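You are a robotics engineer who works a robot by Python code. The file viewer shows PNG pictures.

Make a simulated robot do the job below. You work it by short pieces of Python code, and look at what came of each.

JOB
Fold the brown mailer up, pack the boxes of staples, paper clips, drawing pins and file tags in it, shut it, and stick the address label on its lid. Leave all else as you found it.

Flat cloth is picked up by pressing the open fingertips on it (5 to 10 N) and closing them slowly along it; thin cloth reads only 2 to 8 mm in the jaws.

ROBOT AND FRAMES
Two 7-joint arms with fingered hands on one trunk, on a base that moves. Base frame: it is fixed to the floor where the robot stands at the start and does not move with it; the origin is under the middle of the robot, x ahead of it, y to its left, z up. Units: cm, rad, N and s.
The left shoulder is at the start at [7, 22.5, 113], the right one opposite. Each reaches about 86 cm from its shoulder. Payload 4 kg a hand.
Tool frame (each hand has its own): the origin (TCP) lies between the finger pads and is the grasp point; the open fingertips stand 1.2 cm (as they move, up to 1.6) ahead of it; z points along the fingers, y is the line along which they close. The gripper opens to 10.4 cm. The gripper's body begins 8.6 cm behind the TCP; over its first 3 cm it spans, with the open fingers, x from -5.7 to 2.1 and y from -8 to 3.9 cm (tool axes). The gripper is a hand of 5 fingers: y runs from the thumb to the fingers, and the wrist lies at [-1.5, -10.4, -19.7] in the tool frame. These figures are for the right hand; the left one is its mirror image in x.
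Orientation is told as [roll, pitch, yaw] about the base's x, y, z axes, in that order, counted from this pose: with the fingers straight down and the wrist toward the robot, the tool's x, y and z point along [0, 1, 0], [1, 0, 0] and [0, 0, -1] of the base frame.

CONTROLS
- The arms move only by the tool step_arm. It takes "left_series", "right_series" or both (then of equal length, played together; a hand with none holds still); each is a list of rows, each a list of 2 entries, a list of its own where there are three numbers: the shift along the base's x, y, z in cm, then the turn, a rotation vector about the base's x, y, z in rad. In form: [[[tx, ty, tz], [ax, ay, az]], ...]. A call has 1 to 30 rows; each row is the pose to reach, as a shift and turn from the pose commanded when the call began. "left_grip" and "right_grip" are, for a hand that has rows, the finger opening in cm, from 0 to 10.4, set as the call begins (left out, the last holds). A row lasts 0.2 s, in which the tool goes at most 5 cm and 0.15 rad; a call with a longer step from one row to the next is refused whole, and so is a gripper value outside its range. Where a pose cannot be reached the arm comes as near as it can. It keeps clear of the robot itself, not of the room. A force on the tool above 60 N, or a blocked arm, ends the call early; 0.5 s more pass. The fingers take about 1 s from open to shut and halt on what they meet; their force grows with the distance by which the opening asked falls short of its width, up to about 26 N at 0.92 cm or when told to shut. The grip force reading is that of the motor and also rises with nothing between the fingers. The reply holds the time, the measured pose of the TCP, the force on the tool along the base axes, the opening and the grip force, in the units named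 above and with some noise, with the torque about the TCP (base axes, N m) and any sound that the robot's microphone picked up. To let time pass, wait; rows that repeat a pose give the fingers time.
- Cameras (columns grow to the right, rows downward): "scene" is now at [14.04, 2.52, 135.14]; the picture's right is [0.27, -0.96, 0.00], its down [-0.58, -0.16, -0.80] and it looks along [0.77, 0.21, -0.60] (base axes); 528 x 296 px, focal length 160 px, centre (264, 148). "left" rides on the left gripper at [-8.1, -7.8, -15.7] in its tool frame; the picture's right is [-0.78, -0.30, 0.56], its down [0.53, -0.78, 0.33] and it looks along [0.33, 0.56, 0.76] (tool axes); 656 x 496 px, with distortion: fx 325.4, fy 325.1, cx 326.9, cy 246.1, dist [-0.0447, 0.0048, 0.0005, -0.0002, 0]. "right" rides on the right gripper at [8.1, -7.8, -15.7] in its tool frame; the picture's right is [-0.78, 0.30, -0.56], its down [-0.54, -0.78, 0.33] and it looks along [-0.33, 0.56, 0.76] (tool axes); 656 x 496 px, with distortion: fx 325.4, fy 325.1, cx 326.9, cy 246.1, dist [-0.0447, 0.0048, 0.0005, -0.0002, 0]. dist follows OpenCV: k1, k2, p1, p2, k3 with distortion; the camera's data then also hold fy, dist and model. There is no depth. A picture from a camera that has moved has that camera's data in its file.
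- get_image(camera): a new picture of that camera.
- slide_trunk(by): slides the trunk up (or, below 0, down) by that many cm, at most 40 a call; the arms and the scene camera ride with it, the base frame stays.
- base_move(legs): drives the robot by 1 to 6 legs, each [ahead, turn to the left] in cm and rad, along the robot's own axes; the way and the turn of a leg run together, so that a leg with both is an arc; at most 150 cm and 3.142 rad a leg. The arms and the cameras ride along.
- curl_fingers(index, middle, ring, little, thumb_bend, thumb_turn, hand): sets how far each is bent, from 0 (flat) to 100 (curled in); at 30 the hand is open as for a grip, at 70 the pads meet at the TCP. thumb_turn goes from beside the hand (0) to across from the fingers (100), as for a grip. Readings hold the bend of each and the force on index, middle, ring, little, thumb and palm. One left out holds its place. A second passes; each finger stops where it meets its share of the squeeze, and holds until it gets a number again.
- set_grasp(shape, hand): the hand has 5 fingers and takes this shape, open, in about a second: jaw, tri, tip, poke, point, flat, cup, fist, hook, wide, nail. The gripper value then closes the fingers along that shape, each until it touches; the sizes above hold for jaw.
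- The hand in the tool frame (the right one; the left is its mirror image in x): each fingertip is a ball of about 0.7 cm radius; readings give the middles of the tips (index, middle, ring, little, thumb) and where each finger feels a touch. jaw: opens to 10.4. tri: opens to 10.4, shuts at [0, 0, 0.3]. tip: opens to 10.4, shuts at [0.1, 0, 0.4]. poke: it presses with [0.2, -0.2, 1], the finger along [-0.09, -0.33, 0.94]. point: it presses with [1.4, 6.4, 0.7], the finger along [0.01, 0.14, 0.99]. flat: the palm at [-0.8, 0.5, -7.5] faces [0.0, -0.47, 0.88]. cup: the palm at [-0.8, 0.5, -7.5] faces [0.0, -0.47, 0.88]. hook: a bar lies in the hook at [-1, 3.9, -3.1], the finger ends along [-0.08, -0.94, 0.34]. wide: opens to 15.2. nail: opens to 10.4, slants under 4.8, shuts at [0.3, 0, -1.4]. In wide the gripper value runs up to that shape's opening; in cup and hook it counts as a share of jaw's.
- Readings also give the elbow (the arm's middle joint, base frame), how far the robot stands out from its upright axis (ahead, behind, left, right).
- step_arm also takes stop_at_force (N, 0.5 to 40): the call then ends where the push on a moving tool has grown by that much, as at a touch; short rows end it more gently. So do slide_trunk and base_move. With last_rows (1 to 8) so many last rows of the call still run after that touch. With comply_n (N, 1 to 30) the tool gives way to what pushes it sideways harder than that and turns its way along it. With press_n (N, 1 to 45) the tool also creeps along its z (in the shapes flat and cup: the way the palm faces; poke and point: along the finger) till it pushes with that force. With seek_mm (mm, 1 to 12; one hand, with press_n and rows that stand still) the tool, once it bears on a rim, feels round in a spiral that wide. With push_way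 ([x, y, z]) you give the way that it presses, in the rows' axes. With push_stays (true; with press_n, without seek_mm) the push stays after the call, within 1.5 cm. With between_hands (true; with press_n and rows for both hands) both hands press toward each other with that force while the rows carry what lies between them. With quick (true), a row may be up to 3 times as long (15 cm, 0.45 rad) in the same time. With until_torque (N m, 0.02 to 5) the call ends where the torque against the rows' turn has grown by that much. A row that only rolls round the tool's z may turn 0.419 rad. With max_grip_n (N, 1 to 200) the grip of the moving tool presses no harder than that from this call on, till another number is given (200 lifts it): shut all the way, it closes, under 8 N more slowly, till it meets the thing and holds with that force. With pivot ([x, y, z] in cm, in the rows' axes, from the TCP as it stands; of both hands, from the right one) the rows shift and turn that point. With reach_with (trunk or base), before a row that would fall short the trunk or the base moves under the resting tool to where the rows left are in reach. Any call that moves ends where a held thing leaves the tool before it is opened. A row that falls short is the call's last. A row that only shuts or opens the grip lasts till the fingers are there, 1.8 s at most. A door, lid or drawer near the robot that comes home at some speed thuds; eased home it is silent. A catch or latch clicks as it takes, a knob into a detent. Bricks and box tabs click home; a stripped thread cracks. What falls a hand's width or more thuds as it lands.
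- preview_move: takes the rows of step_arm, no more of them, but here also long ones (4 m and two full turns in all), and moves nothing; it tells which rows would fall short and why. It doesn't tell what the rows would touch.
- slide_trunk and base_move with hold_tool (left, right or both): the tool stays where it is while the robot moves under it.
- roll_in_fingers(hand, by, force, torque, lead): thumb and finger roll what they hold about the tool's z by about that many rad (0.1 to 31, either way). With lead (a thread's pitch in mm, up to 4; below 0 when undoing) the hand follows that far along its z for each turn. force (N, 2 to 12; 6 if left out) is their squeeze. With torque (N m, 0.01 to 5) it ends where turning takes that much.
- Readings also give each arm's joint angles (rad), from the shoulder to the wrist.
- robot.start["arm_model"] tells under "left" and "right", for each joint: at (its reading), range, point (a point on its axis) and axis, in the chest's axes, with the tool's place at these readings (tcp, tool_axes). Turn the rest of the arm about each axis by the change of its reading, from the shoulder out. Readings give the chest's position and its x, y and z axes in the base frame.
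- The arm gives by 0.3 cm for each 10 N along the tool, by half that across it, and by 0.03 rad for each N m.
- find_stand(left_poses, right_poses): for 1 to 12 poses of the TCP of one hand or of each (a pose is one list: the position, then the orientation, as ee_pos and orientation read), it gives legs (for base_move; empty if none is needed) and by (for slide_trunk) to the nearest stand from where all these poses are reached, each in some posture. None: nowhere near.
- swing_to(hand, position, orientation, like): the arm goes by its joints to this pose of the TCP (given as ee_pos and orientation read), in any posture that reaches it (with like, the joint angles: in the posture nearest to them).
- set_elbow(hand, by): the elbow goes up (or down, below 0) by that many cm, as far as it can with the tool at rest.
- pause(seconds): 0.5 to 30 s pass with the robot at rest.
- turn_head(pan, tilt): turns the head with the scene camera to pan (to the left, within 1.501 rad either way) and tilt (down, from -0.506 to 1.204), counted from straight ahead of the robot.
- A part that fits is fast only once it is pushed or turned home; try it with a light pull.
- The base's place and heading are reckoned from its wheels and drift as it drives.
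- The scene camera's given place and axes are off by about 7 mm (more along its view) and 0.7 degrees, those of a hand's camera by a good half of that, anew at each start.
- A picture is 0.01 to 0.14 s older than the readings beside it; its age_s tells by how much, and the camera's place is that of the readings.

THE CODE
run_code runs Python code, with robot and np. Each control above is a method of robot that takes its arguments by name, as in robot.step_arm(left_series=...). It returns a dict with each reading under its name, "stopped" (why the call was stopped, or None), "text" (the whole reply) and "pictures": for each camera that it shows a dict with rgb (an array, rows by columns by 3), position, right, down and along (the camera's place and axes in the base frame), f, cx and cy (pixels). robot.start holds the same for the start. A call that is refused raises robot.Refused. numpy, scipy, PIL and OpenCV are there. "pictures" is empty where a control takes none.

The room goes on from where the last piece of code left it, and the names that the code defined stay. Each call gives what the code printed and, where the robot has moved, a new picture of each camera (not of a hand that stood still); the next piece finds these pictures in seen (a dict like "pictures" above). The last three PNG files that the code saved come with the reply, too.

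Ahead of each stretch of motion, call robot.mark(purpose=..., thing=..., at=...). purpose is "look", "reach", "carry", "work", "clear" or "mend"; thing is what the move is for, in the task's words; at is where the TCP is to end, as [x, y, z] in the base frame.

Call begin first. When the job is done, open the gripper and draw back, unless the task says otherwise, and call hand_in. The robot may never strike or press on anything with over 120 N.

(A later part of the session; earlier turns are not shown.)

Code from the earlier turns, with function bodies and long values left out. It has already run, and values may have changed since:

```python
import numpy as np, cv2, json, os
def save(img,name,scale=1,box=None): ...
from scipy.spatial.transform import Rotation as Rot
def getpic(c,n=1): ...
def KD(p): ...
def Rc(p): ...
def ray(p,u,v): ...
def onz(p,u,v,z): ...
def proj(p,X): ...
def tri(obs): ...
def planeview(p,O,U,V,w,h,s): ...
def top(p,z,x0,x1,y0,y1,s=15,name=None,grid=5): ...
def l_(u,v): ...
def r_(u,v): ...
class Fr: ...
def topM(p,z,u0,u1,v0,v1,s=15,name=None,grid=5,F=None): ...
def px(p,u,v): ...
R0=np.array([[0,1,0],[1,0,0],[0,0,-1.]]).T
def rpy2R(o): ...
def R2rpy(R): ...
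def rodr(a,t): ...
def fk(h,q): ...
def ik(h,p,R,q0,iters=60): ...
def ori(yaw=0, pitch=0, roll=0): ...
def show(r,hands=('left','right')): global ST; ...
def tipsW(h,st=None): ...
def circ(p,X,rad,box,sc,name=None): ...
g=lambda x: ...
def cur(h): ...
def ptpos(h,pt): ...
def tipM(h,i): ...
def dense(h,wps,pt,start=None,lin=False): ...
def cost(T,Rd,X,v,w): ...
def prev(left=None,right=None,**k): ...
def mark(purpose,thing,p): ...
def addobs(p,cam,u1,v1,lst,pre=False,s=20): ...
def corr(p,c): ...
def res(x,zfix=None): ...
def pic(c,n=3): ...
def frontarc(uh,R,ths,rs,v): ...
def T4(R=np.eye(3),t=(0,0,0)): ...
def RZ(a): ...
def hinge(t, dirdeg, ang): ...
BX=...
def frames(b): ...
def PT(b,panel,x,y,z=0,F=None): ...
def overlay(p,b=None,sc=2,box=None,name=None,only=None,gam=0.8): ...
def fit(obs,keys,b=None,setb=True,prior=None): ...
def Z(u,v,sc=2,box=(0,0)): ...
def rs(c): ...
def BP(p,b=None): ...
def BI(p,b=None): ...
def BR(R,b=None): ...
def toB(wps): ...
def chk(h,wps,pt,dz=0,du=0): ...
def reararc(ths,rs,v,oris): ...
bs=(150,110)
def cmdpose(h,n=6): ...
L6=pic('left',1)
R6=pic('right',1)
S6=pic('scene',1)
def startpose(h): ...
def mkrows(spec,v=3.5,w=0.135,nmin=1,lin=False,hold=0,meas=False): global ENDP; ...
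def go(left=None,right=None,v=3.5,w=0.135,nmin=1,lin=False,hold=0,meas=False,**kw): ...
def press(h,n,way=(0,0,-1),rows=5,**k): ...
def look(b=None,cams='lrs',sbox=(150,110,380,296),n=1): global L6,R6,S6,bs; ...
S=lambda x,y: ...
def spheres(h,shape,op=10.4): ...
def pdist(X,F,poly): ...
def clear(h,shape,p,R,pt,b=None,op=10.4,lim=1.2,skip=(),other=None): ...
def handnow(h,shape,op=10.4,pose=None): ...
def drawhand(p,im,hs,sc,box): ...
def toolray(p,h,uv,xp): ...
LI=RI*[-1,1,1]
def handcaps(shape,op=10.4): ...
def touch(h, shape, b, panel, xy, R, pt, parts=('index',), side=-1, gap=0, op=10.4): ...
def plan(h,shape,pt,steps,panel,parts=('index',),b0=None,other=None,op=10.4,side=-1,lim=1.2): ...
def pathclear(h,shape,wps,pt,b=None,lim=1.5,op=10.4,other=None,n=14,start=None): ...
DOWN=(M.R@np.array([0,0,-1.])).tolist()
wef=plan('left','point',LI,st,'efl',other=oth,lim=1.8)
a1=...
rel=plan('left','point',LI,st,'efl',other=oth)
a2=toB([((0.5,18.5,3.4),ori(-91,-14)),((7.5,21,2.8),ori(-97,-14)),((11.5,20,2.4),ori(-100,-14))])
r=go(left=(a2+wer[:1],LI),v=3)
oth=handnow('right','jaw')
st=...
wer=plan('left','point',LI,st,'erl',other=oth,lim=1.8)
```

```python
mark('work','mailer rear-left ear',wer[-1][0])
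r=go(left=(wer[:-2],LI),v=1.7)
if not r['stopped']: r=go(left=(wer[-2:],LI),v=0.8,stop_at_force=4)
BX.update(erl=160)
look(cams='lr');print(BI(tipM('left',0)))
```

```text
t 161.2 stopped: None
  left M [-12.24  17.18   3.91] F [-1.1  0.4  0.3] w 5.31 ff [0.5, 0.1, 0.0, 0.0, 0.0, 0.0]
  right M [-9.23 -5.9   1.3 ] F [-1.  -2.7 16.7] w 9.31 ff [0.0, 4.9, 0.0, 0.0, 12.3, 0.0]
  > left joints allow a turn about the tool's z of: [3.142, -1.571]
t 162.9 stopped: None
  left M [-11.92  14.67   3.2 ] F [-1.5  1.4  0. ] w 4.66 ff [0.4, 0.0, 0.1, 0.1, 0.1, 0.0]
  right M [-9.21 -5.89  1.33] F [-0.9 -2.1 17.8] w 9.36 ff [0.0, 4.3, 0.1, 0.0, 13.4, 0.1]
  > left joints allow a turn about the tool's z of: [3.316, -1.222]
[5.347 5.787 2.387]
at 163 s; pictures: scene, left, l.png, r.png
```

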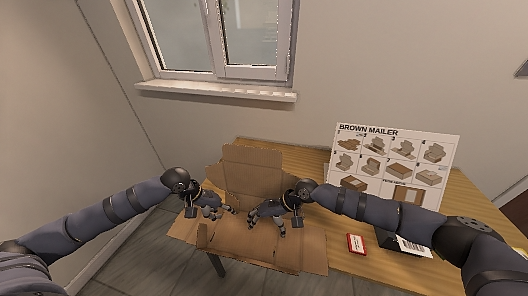

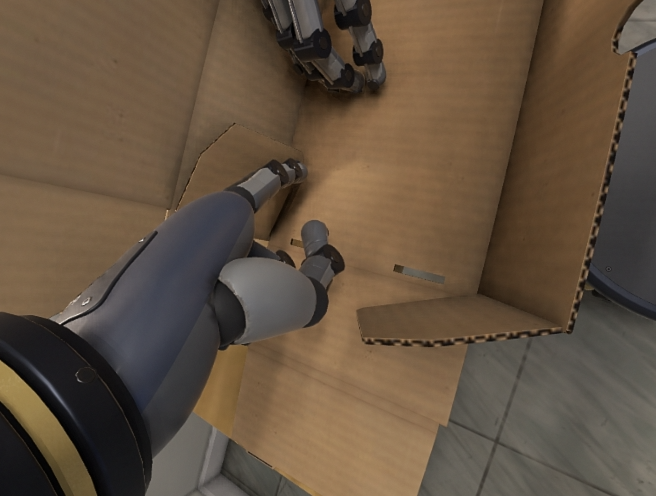

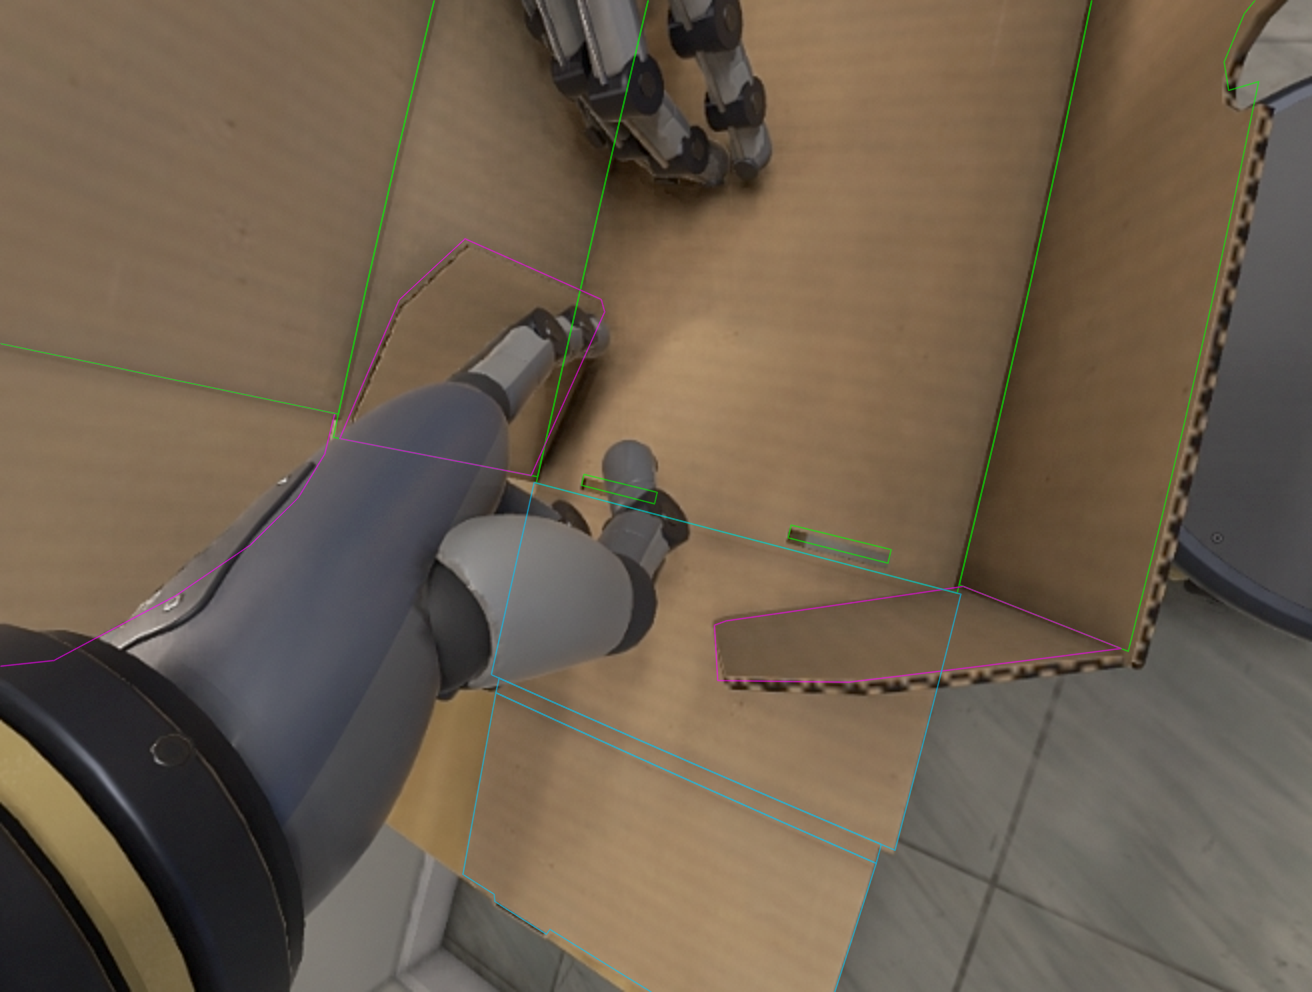

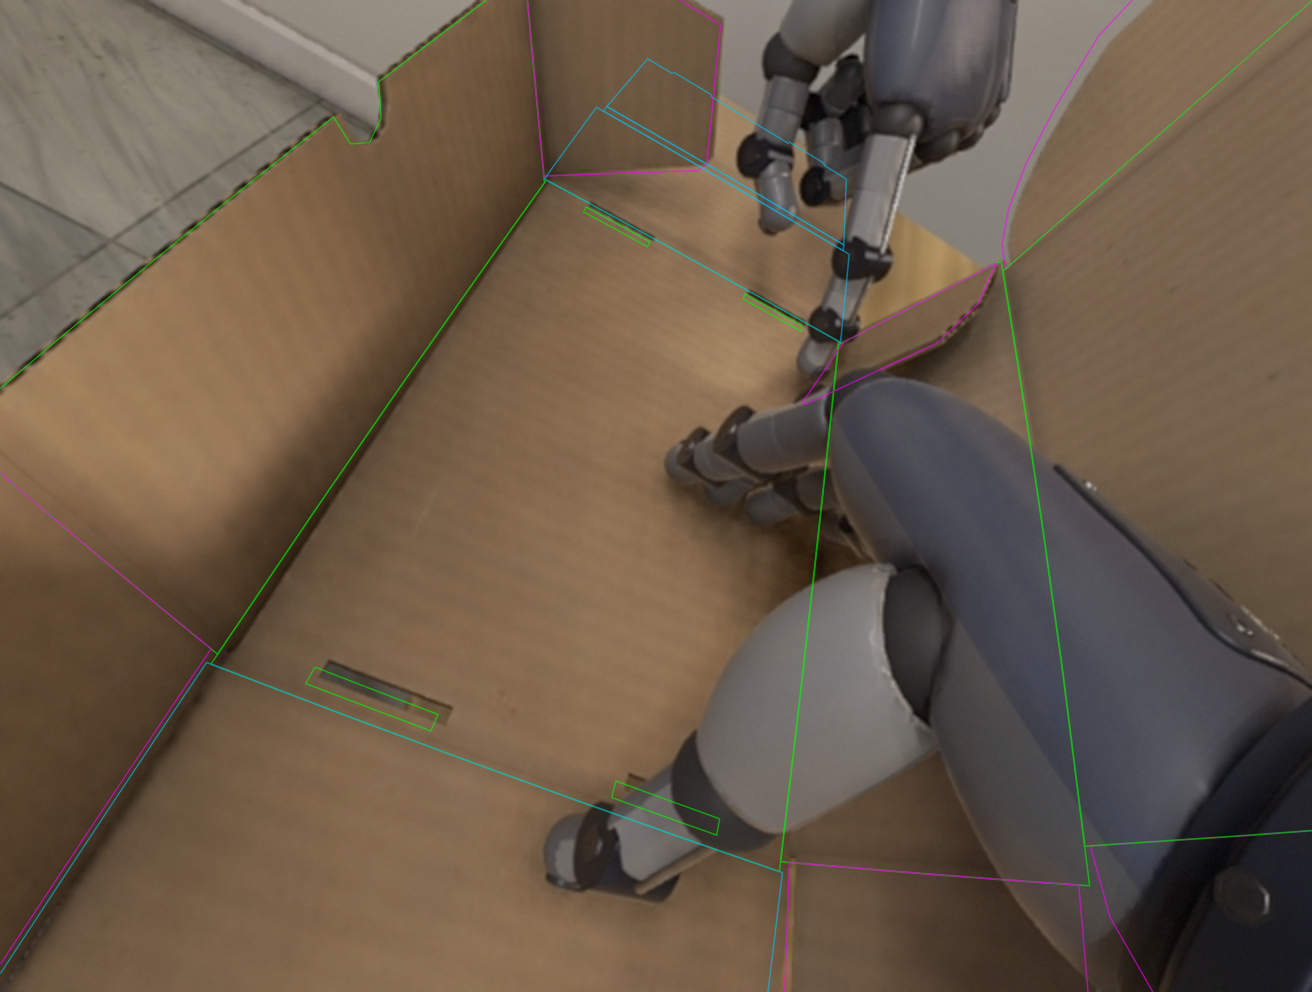

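```python
p0=ptpos('left',LI)
r=go(left=([(p0+[0.9,-0.1,-0.1],None)],LI),v=0.5,meas=True,hold=8)
print(BI(tipM('left',0)))
st=[({'erl':150},(5.9,-2.0),(-52,-18)),({'erl':125},(5.9,-2.0),(-62,-16)),({'erl':100},(5.9,-1.9),(-72,-15)),({'erl':78},(6.0,-1.9),(-80,-14))]
rel=plan('left','point',LI,st,'erl',other=oth,lim=1.8)
out=toB([((3.8,15.5,3.8),ori(-85,-12))])
mark('clear','mailer rear-left ear',out[-1][0])
r=go(left=(rel+out,LI),v=2)
BX.update(erl=88)
look(cams='lr')
```

```text
t 167.6 stopped: None
  left M [-10.9   14.76   3.11] F [-0.2  0.2 -1.2] w 5.59 ff [0.3, 0.1, 0.0, 0.1, 0.0, 0.1]
  right M [-8.95 -5.85  1.37] F [ 0.2 -1.7 17.5] w 9.26 ff [0.1, 4.9, 0.0, 0.1, 12.0, 0.0]
  > left joints allow a turn about the tool's z of: [3.316, -1.222]
[7.235 5.058 3.015]
{'erl': 150} [4.9 6.5 3.2] {'index/erl': -0.0, 'thumb/efl': 1.0}
{'erl': 125} [3.4 8.5 3.8] {'index/erl': -0.0, 'thumb/efl': 1.3}
{'erl': 100} [ 2.8 11.   4. ] {'index/erl': -0.0}
{'erl': 78} [ 3.  13.2  3.9] {'index/erl': -0.0}
t 169.7 stopped: None
  left M [-8.52 26.8   3.2 ] F [ 0.9  0.3 -0.2] w 5.17 ff [0.0, 0.0, 0.1, 0.0, 0.1, 0.0]
  right M [-8.93 -5.86  1.39] F [ 0.6 -2.3 17.2] w 9.34 ff [0.1, 5.4, 0.0, 0.0, 12.2, 0.0]
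  > left joints allow a turn about the tool's z of: [2.269, -0.698]
at 170 s; pictures: scene, left, l.png, r.png
```

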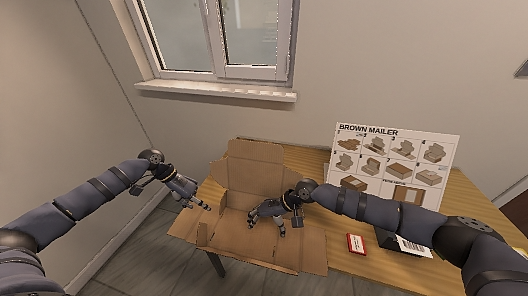

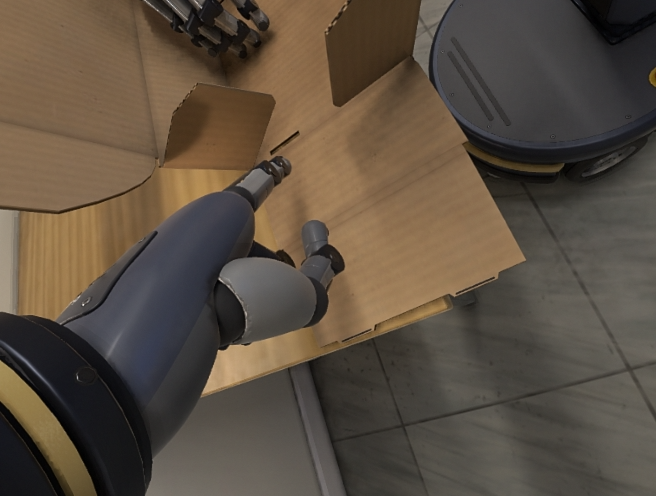

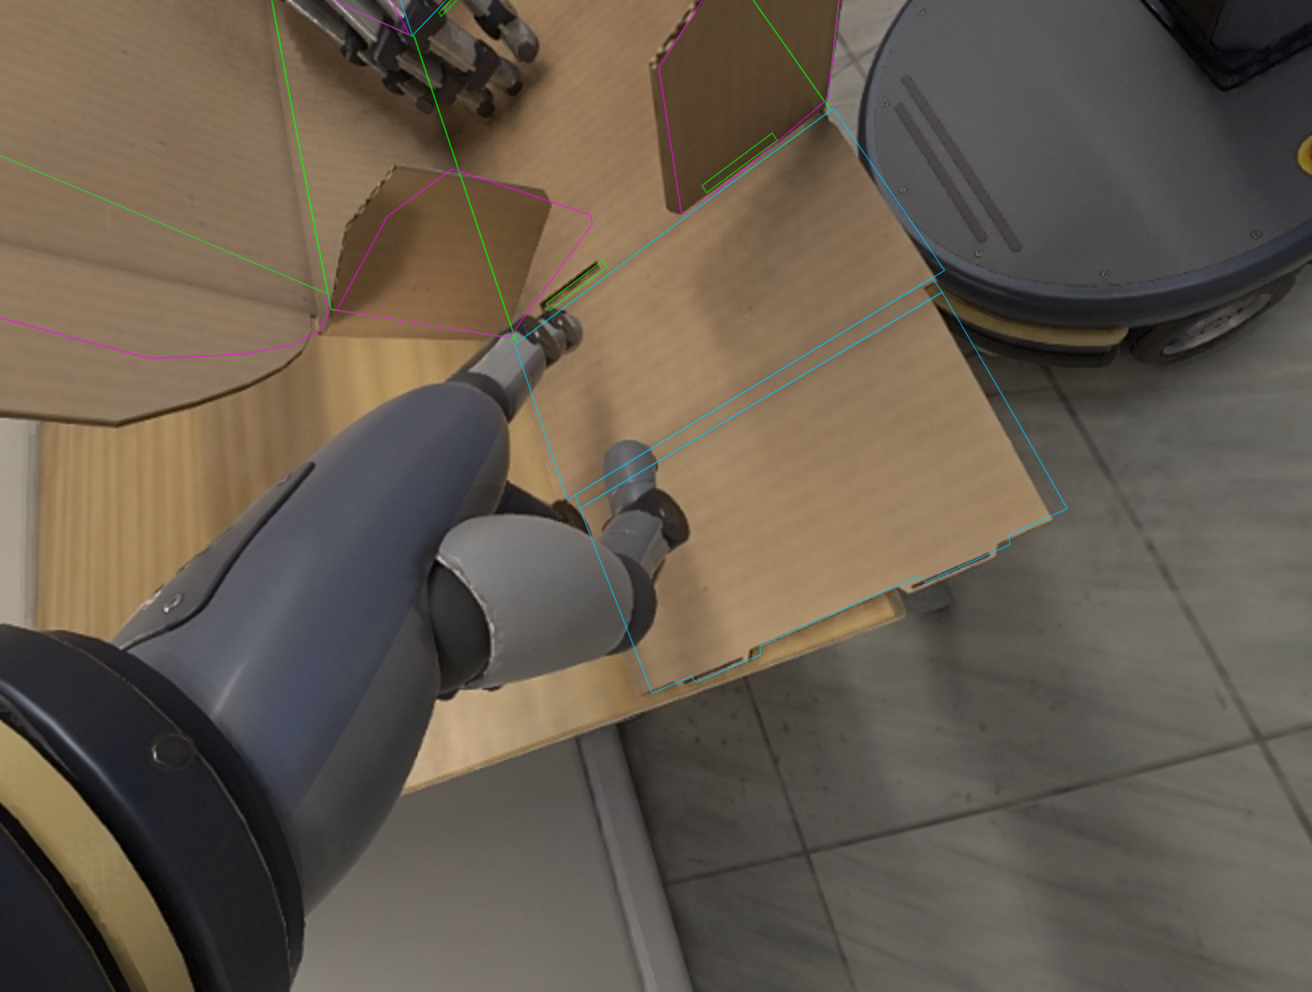

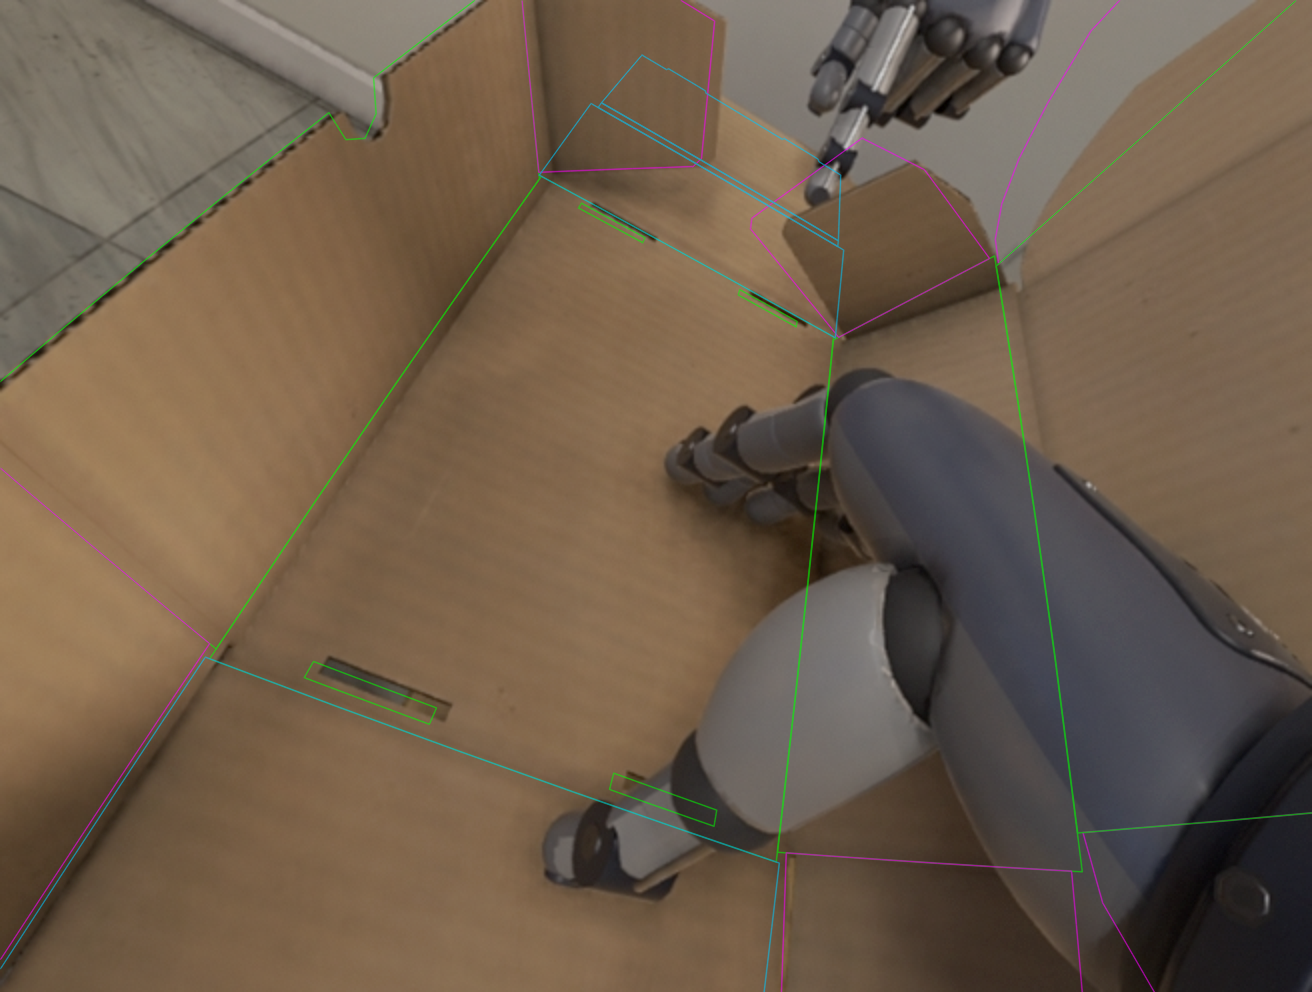

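```python
obs=[(L6,'erl',(7.15,-5.95),Z(396,167)),(L6,'erl',(7.15,-0.5),Z(548,196)),(R6,'erl',(7.15,-0.5),Z(784,226)),(R6,'erl',(7.15,-5.95),Z(915,162)),(L6,'r',(7.65,11.2),Z(322,334)),(R6,'r',(7.65,11.2),Z(1017,288)),(L6,'dl',(6.7,-6.6),Z(118,425)),(R6,'dl',(6.7,-6.6),Z(1136,86)),
(L6,'il',(7.5,7.03),Z(1051,520)),(L6,'il',(7.5,-7.03),Z(643,694)),(L6,'base',(5.6,10.89),Z(543,306)),(L6,'base',(2.46,10.89),Z(598,263)),(R6,'base',(-2.46,-10.89),Z(448,712)),(R6,'base',(-5.6,-10.89),Z(325,665)),(R6,'base',(5.6,10.89),Z(806,323)),(R6,'base',(-2.46,10.89),Z(655,238)),(R6,'f',(7.65,-1.05),Z(383,75)),(R6,'efl',(7.15,5.95),Z(725,19)),(L6,'efl',(7.15,5.95),Z(654,64)),(L6,'efl',(7.15,0.5),Z(672,210)),(S6,'t',(7,-8.4),Z(276,145,1)),(S6,'t',(7,8.4),Z(230,139,1))]
fit(obs,['u','v','yaw','f','r','lid','erl','efl','dl'])
overlay(L6,name='l.png');overlay(S6,sc=6,box=bs,name='s.png');
```

```text
{'u': -10.99, 'v': 1.03, 'yaw': 2.43, 'f': 66.15, 'r': 59.77, 'lid': 18.38, 'erl': 97.59, 'efl': 69.51, 'dl': 9.95} res [3.4 0.7 2.9 1.3 2.5 3.7 1.5 1.9 0.9 2.5 3.1 3.4 2.8 2.6 2.4 2.9 3.7 2.8 2.2 3.7 2.7 0.2]
at 170 s; pictures: l.png, s.png
```

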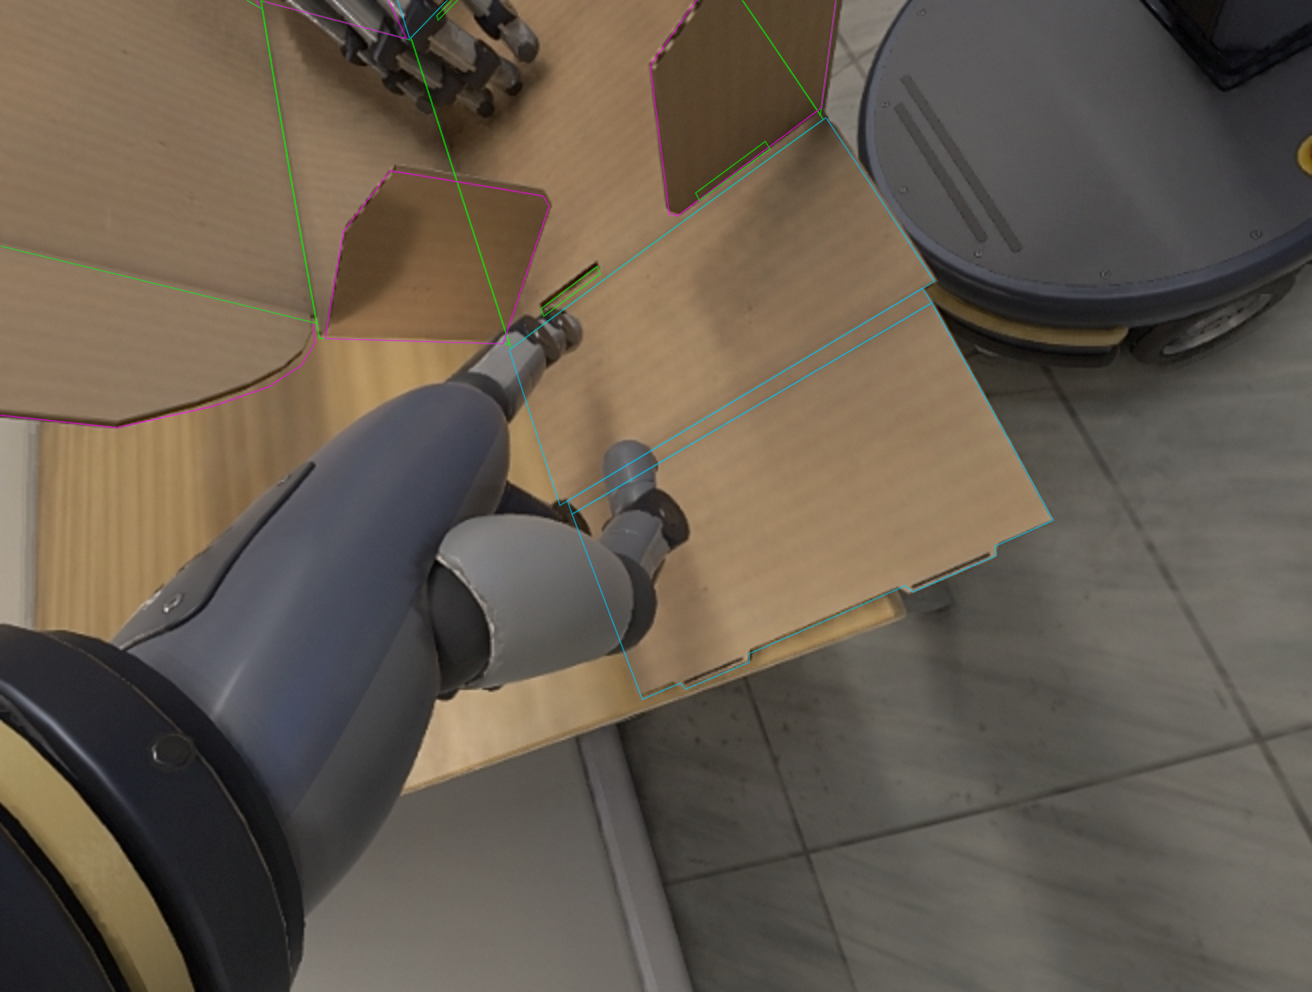

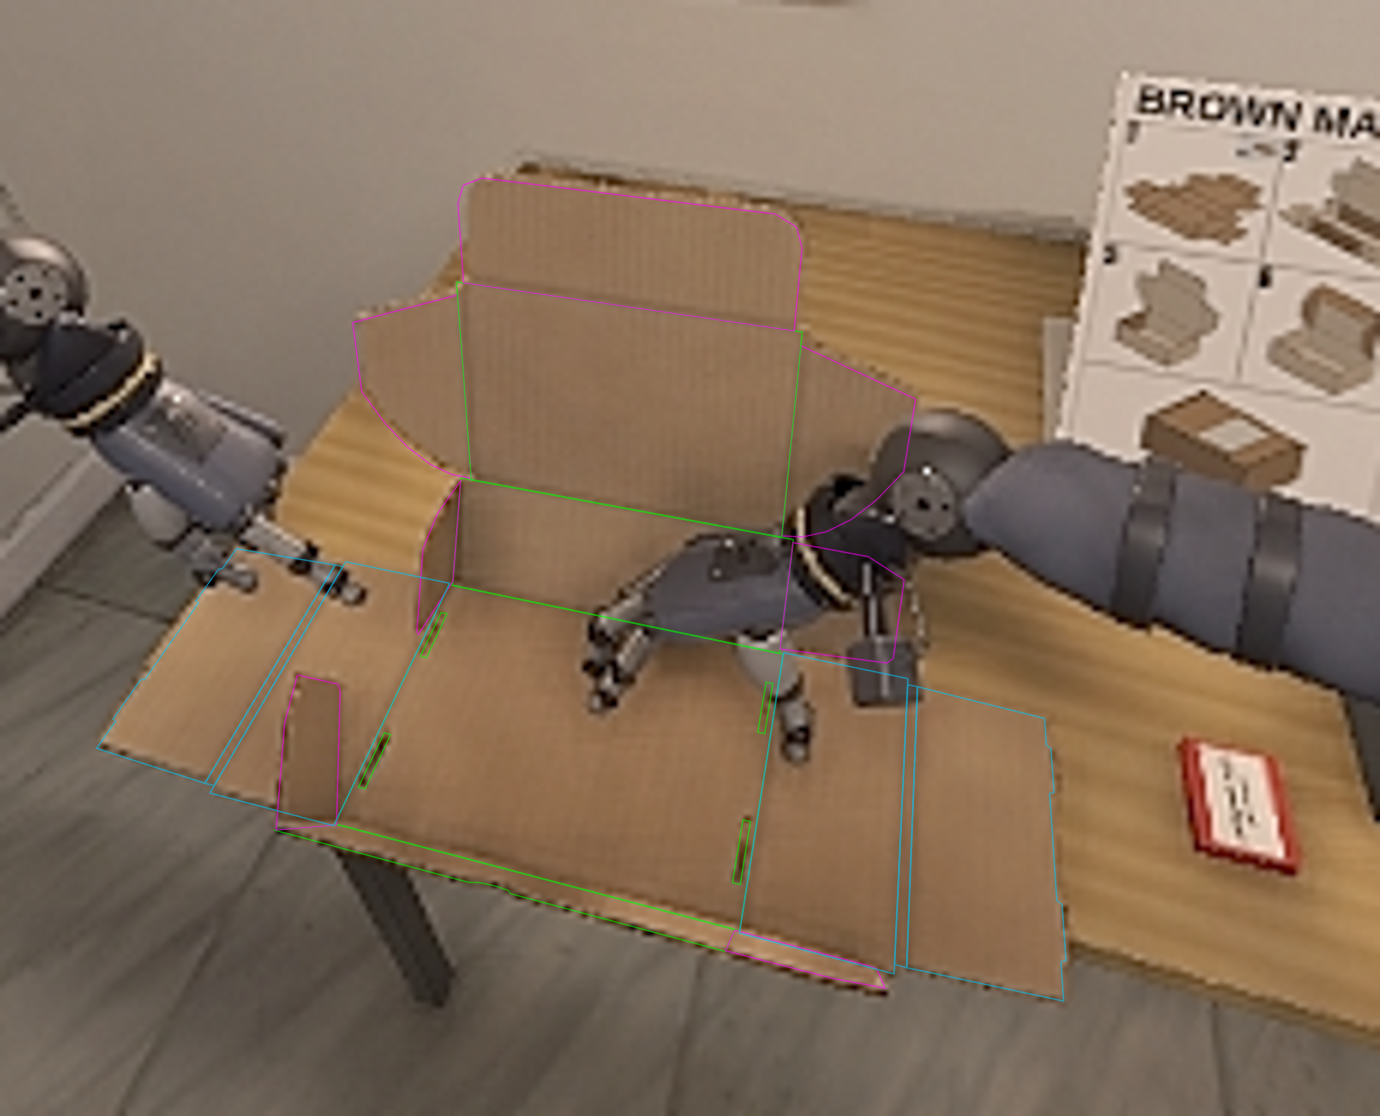

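```python
tips=np.array(ST['right_fingertips']);print(tips,[BI(tipM('right',i)).round(1) for i in range(5)])
def ypr(R,b=True):
    A=(BR(np.eye(3)).T if b else np.eye(3))@R@R0.T
    y,p,r_=Rot.from_matrix(A).as_euler('ZYX',degrees=True);return np.round([y,-p,r_],1)
print('measured',ypr(cur('right')[1]),'cmd',ypr(cmdpose('right')[1]))
pv=np.array([-0.4,0,0.3]);p0=ptpos('right',pv)
dR=Rot.from_rotvec(np.radians(-7.0)*BR(np.eye(3))[:,1]).as_matrix()@Rot.from_rotvec(np.radians(-1.2)*BR(np.eye(3))[:,0]).as_matrix()
R1=dR@cur('right')[1];print(ypr(R1),[(BI(p0+R1@(t-pv))).round(2) for t in tips])
for bb in ({'r':88,'lid':-3},{'r':85,'lid':0},{'r':90,'lid':-6}): print(bb,clear('right','jaw',p0-[0.1,0,0],R1,pv,{**BX,**bb},lim=1,skip=('base','orr')))
st=[({'r':57},(5.6,9.3),(-104,-4),0.6),({'r':68},(5.6,9.3),(-104,-4)),({'r':79,'lid':7},(5.6,9.3),(-104,-4)),({'r':89,'lid':-4},(5.6,9.3),(-104,-4))]
wrw=plan('left','point',LI,st,'r',lim=1.8)
a3=toB([((9,15.5,3.4),ori(-95,-8)),((12.3,13.2,3.6),ori(-103,-5))])
pathclear('left','point',a3+wrw[:1],LI,lim=1.8)
chk('left',a3+wrw,LI)
```

```text
[[ 0.6   5.64  0.24]
 [-1.13  5.89  0.46]
 [-2.67  5.88 -0.04]
 [-4.26  5.57 -1.9 ]
 [ 0.06 -5.93  0.06]] [array([ 1.3, -1.3,  1.6]), array([ 3. , -1.1,  1. ]), array([ 4.6, -1.2,  1.2]), array([ 6.5, -1.6,  2.7]), array([  1.5, -12.9,   1. ])]
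measured [88.  3. 12.] cmd [88.1  2.9 12.7]
[88.2  2.1  5. ] [array([ 1.27, -1.3 ,  1.37]), array([ 2.98, -1.09,  1.  ]), array([ 4.56, -1.16,  1.37]), array([ 6.29, -1.59,  3.07]), array([  1.46, -12.88,   1.08])]
{'r': 88, 'lid': -3} {'palm/lid': -0.1, 'fing/lid': -0.1, 'fing/r': 0.1, 'ttip/table': 0.1, 'ftip/r': 0.2, 'palm/dr': 0.3, 'ftip/table': 0.3, 'wrist/dr': 0.7, 'ftip/lid': 0.7, 'palm/r': 0.9}
{'r': 85, 'lid': 0} {'ttip/table': 0.1, 'palm/lid': 0.3, 'fing/lid': 0.3, 'ftip/table': 0.3, 'fing/r': 0.5, 'ftip/r': 0.6, 'palm/dr': 0.7}
{'r': 90, 'lid': -6} {'palm/lid': -0.3, 'fing/lid': -0.3, 'fing/r': -0.2, 'ftip/r': -0.0, 'palm/dr': 0.1, 'ttip/table': 0.1, 'ftip/table': 0.3, 'ftip/lid': 0.6, 'wrist/dr': 0.7, 'palm/r': 0.8}
{'r': 57} [12.4  9.3  3.7] {'index/r': 0.6, 'index/erl': 0.6, 'index/dl': 0.8, 'index/lid': 0.9, 'palm/dl': 1.3}
{'r': 68} [10.7  9.3  4.9] {'index/r': -0.0, 'index/erl': 0.0, 'index/dl': 0.2, 'index/lid': 0.3, 'palm/dl': 1.7}
{'r': 79, 'lid': 7} [9.5 9.3 5.4] {'index/r': -0.0, 'index/erl': 0.1, 'index/lid': 0.3, 'index/dl': 0.4}
{'r': 89, 'lid': -4} [8.5 9.3 5.7] {'index/r': -0.0, 'index/erl': 0.4, 'index/dl': 0.6, 'index/lid': 0.6}
clearance {'index/r': (0.9, 1.0), 'index/erl': (1.0, 1.0), 'index/dl': (1.1, 1.0), 'index/lid': (1.2, 1.0)}
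['d54 m0.48', 'd59 m0.43', 'd58 m0.49', 'd56 m0.52', 'd55 m0.54', 'd54 m0.55']
at 172 s; pictures: scene
```

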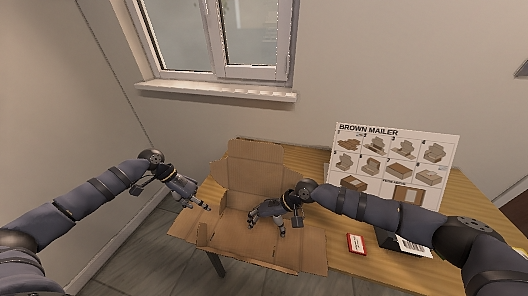

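```python
st=[({'r':57},(5.3,9.2),(-108,-3),0.6),({'r':68},(5.3,9.2),(-108,-3)),({'r':79,'lid':7},(5.3,9.2),(-108,-3)),({'r':90,'lid':-4},(5.3,9.2),(-108,-3))]
wrw=plan('left','point',LI,st,'r',lim=1.0)
a3=toB([((9,15.5,3.4),ori(-97,-7)),((12.3,13.2,3.5),ori(-107,-4))])
chk('left',a3+wrw,LI)
mark('work','mailer lid (prop it upright)',p0)
r=go(right=([(p0-[0.1,0,0],R1)],pv),v=2,w=0.06,meas=True,press_n=18,push_way=DOWN,push_stays=True)
mark('reach','mailer rear wall',wrw[0][0])
r=go(left=(a3+wrw[:1],LI),v=3)
if not r['stopped']:
    mark('work','mailer rear wall',wrw[-1][0])
    r=go(left=(wrw[1:],LI),v=1.0,stop_at_force=5)
BX.update(r=88,lid=0)
look(cams='lr');print(BI(tipM('left',0)))
```

```text
{'r': 57} [12.1  9.2  3.5] {'index/r': 0.6, 'index/erl': 0.6, 'index/dl': 0.8, 'index/lid': 0.9}
{'r': 68} [10.4  9.2  4.7] {'index/r': -0.0, 'index/erl': -0.0, 'index/dl': 0.3, 'index/lid': 0.3}
{'r': 79, 'lid': 7} [9.4 9.2 5.1] {'index/r': -0.0, 'index/erl': 0.3, 'index/lid': 0.5, 'index/dl': 0.6}
{'r': 90, 'lid': -4} [8.5 9.2 5.4] {'index/r': -0.0, 'index/erl': 0.6, 'index/lid': 0.8, 'index/dl': 0.9}
['d55 m0.46', 'd60 m0.40', 'd59 m0.46', 'd57 m0.49', 'd56 m0.50', 'd55 m0.52']
t 173.5 stopped: None
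  left M [-8.64 26.88  3.37] F [-0.1 -0.2  0.3] w 5.09 ff [0.0, 0.0, 0.1, 0.0, 0.1, 0.0]
  right M [-9.24 -5.86  1.27] F [-1.1 -4.2 19.2] w 9.34 ff [0.0, 7.9, 0.1, 0.1, 11.0, 0.0]
  > right joints allow a turn about the tool's z of: [3.142, -2.269]
t 175.2 stopped: None
  left M [ 4.7  19.95  1.45] F [ 0.2  0.7 -0.4] w 5.09 ff [0.0, 0.0, 0.0, 0.0, 0.1, 0.1]
  right M [-9.23 -5.91  1.3 ] F [ 0.3 -3.3 18. ] w 9.3 ff [0.0, 8.0, 0.1, 0.0, 9.6, 0.1]
  > left joints allow a turn about the tool's z of: [1.396, -5.411]
t 177.5 stopped: None
  left M [ 1.02 19.82  3.2 ] F [ 2.3  0.7 -0.5] w 5.03 ff [3.0, 0.1, 0.1, 0.0, 0.1, 0.0]
  right M [-9.27 -5.86  1.28] F [-2.1 -2.4 19.2] w 9.3 ff [0.1, 7.9, 0.0, 0.1, 11.3, 0.0]
  > left joints allow a turn about the tool's z of: [1.571, -4.189]
[8.812 9.484 4.996]
at 178 s; pictures: scene, right, left, l.png, r.png
```

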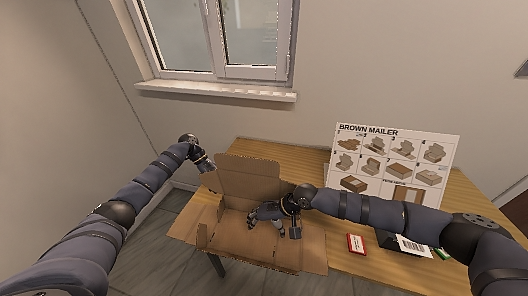

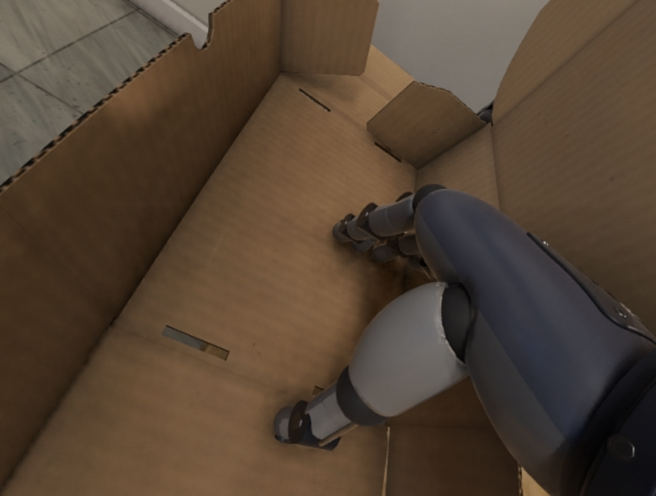

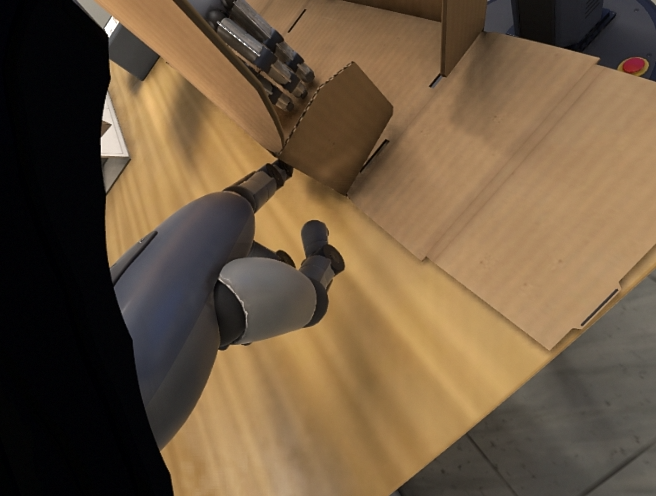

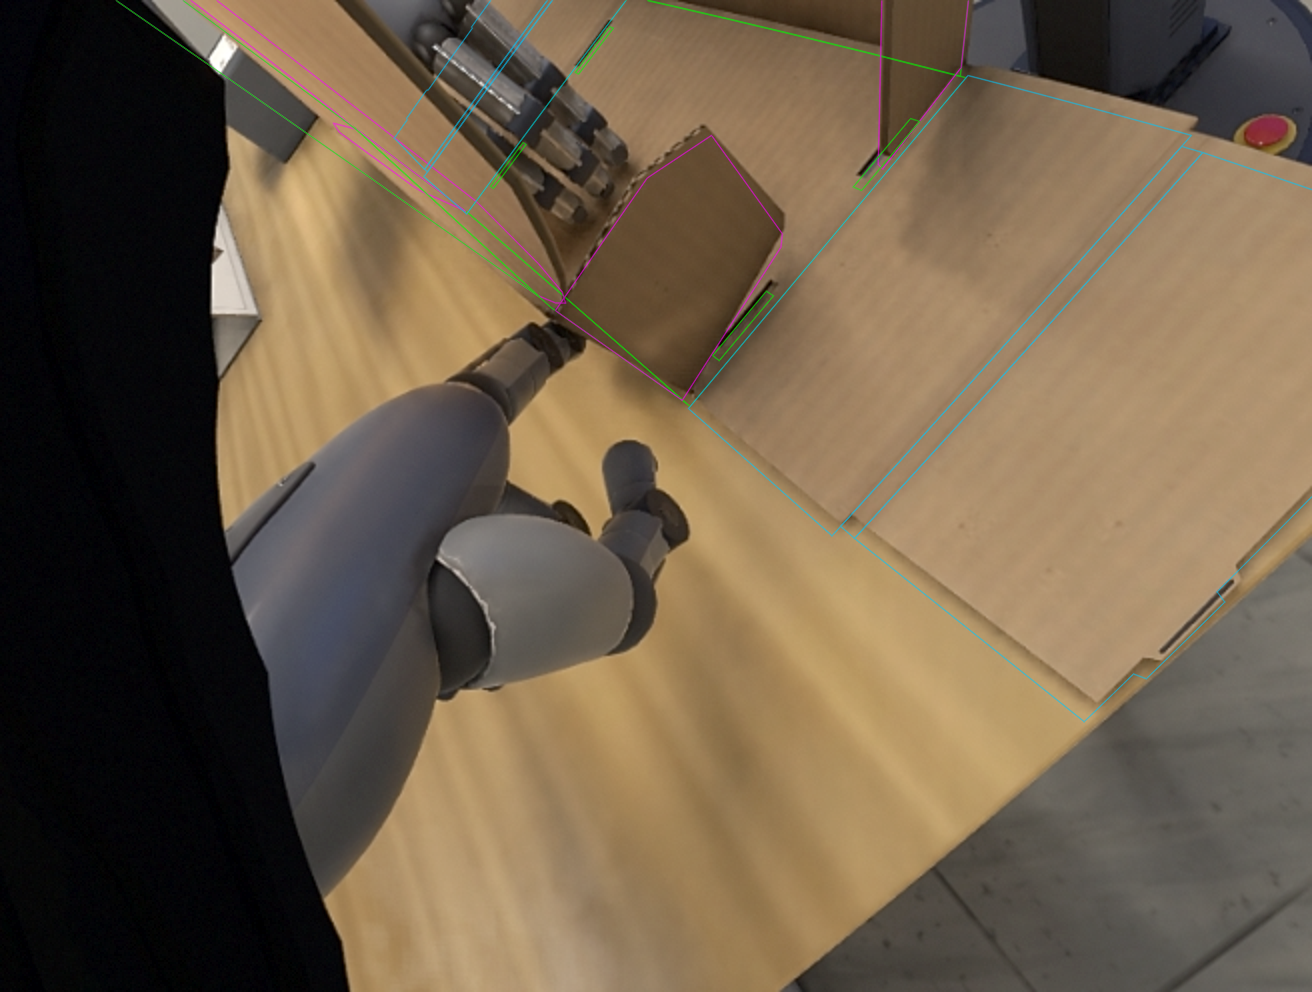

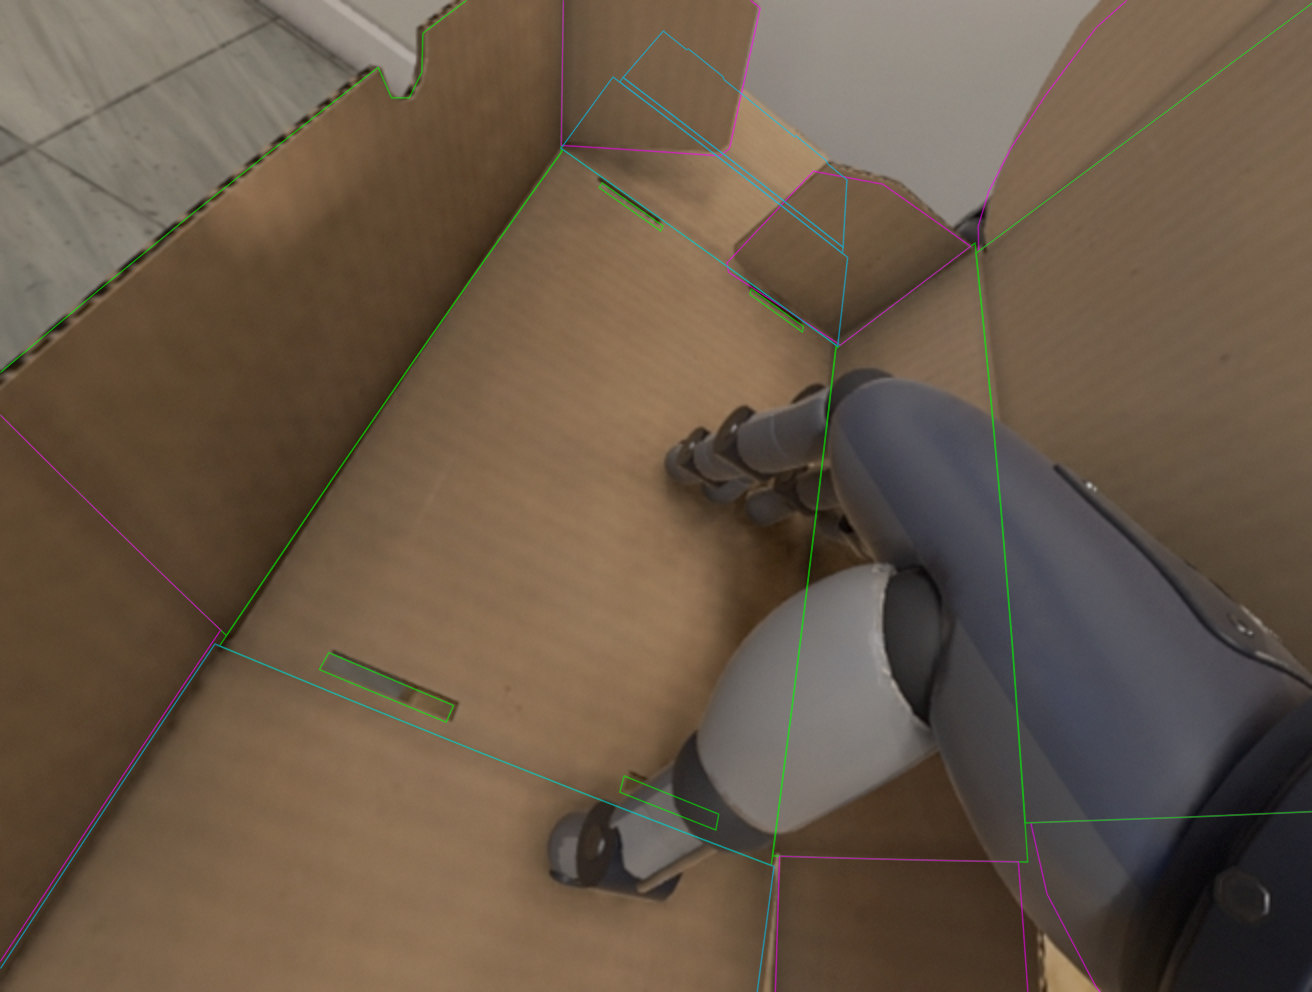

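```python
obs=[(L6,'erl',(7.15,-5.95),Z(705,127)),(L6,'erl',(7.15,-0.5),Z(784,220)),(R6,'erl',(7.15,-0.5),Z(734,250)),(R6,'erl',(7.15,-5.95),Z(829,162)),(R6,'r',(7.65,11.2),Z(981,250)),(L6,'dl',(6.7,-6.6),Z(512,185)),(R6,'dl',(6.7,-6.6),Z(1080,24)),
(L6,'il',(7.5,-7.03),Z(1098,702)),(L6,'base',(2.46,10.89),Z(773,283)),(L6,'ol',(7.8,7.75),Z(1197,119)),(R6,'base',(-2.46,-10.89),Z(455,710)),(R6,'base',(-5.6,-10.89),Z(327,659)),(R6,'base',(5.6,10.89),Z(804,325)),(R6,'base',(-2.46,10.89),Z(662,222)),(S6,'t',(7,-8.4),Z(275,159,1)),(S6,'t',(7,8.4),Z(218,153,1))]
fit(obs,['u','v','yaw','r','lid','erl','dl'])
oth=handnow('right','jaw')
st=[({'efl':66},(5.9,2.4),(-86,-14),0.6),({'efl':92},(5.9,2.2),(-88,-15)),({'efl':118},(5.9,2.0),(-90,-17)),({'efl':140},(5.9,1.9),(-95,-19)),({'efl':155},(5.9,1.8),(-102,-21)),({'efl':170},(5.9,1.8),(-108,-23))]
wef=plan('left','point',LI,st,'efl',other=oth,lim=1.8)
a4=toB([((10,13.5,5.5),ori(-103,-5)),((5,16.5,5),ori(-94,-10))])
pathclear('left','point',a4+wef[:1],LI,lim=1.5)
chk('left',a4+wef,LI)
```

```text
{'u': -11.1, 'v': 1.04, 'yaw': 3.26, 'r': 82.84, 'lid': 11.56, 'erl': 95.78, 'dl': 11.17} res [2.9 1.6 1.9 1.2 1.3 1.6 1.4 4.8 2.6 2.  3.2 2.9 2.9 3.2 1.9 1.8]
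{'efl': 66} [-4.2 14.9  4.2] {'index/efl': 0.6}
{'efl': 92} [-3.1 11.8  4.5] {'index/efl': -0.0}
{'efl': 118} [-3.4  9.1  4.2] {'index/efl': -0.0}
{'efl': 140} [-4.4  7.2  3.6] {'index/efl': -0.0}
{'efl': 155} [-5.4  6.2  3. ] {'index/efl': -0.0, 'fist/erl': 0.6}
{'efl': 170} [-6.7  5.5  2.5] {'fist/erl': -0.4, 'index/efl': -0.0, 'index/f': 1.0, 'index/base': 1.6}
clearance {'index/r': (-0.0, 0.04), 'index/erl': (0.2, 0.04), 'index/dl': (0.7, 0.04), 'index/lid': (0.7, 0.04), 'index/efl': (0.9, 1.0)}
['d56 m0.41', 'd50 m0.61', 'd39 m0.56', 'd38 m0.53', 'd37 m0.47', 'd36 m0.43', 'd35 m0.41', 'd35 m0.38']
at 178 s; pictures: none, as the robot has not moved
```

```python
p0=ptpos('left',LI)
mark('work','mailer rear wall',p0)
r=go(left=([(p0+[-0.9,0,0.1],None)],LI),v=0.45,meas=True,hold=3)
print(BI(tipM('left',0)))
look(cams='r')
```

```text
t 180.4 stopped: None
  left M [ 0.15 19.97  3.33] F [ 6.   1.6 -0.6] w 5.29 ff [6.3, 0.1, 0.2, 0.1, 0.0, 0.0]
  right M [-9.37 -5.77  1.27] F [-3.8 -2.4 19.5] w 9.34 ff [0.0, 10.9, 0.1, 0.0, 9.6, 2.8]
  > left joints allow a turn about the tool's z of: [1.571, -4.014]
[7.987 9.178 5.615]
at 181 s; pictures: scene, left, r.png
```

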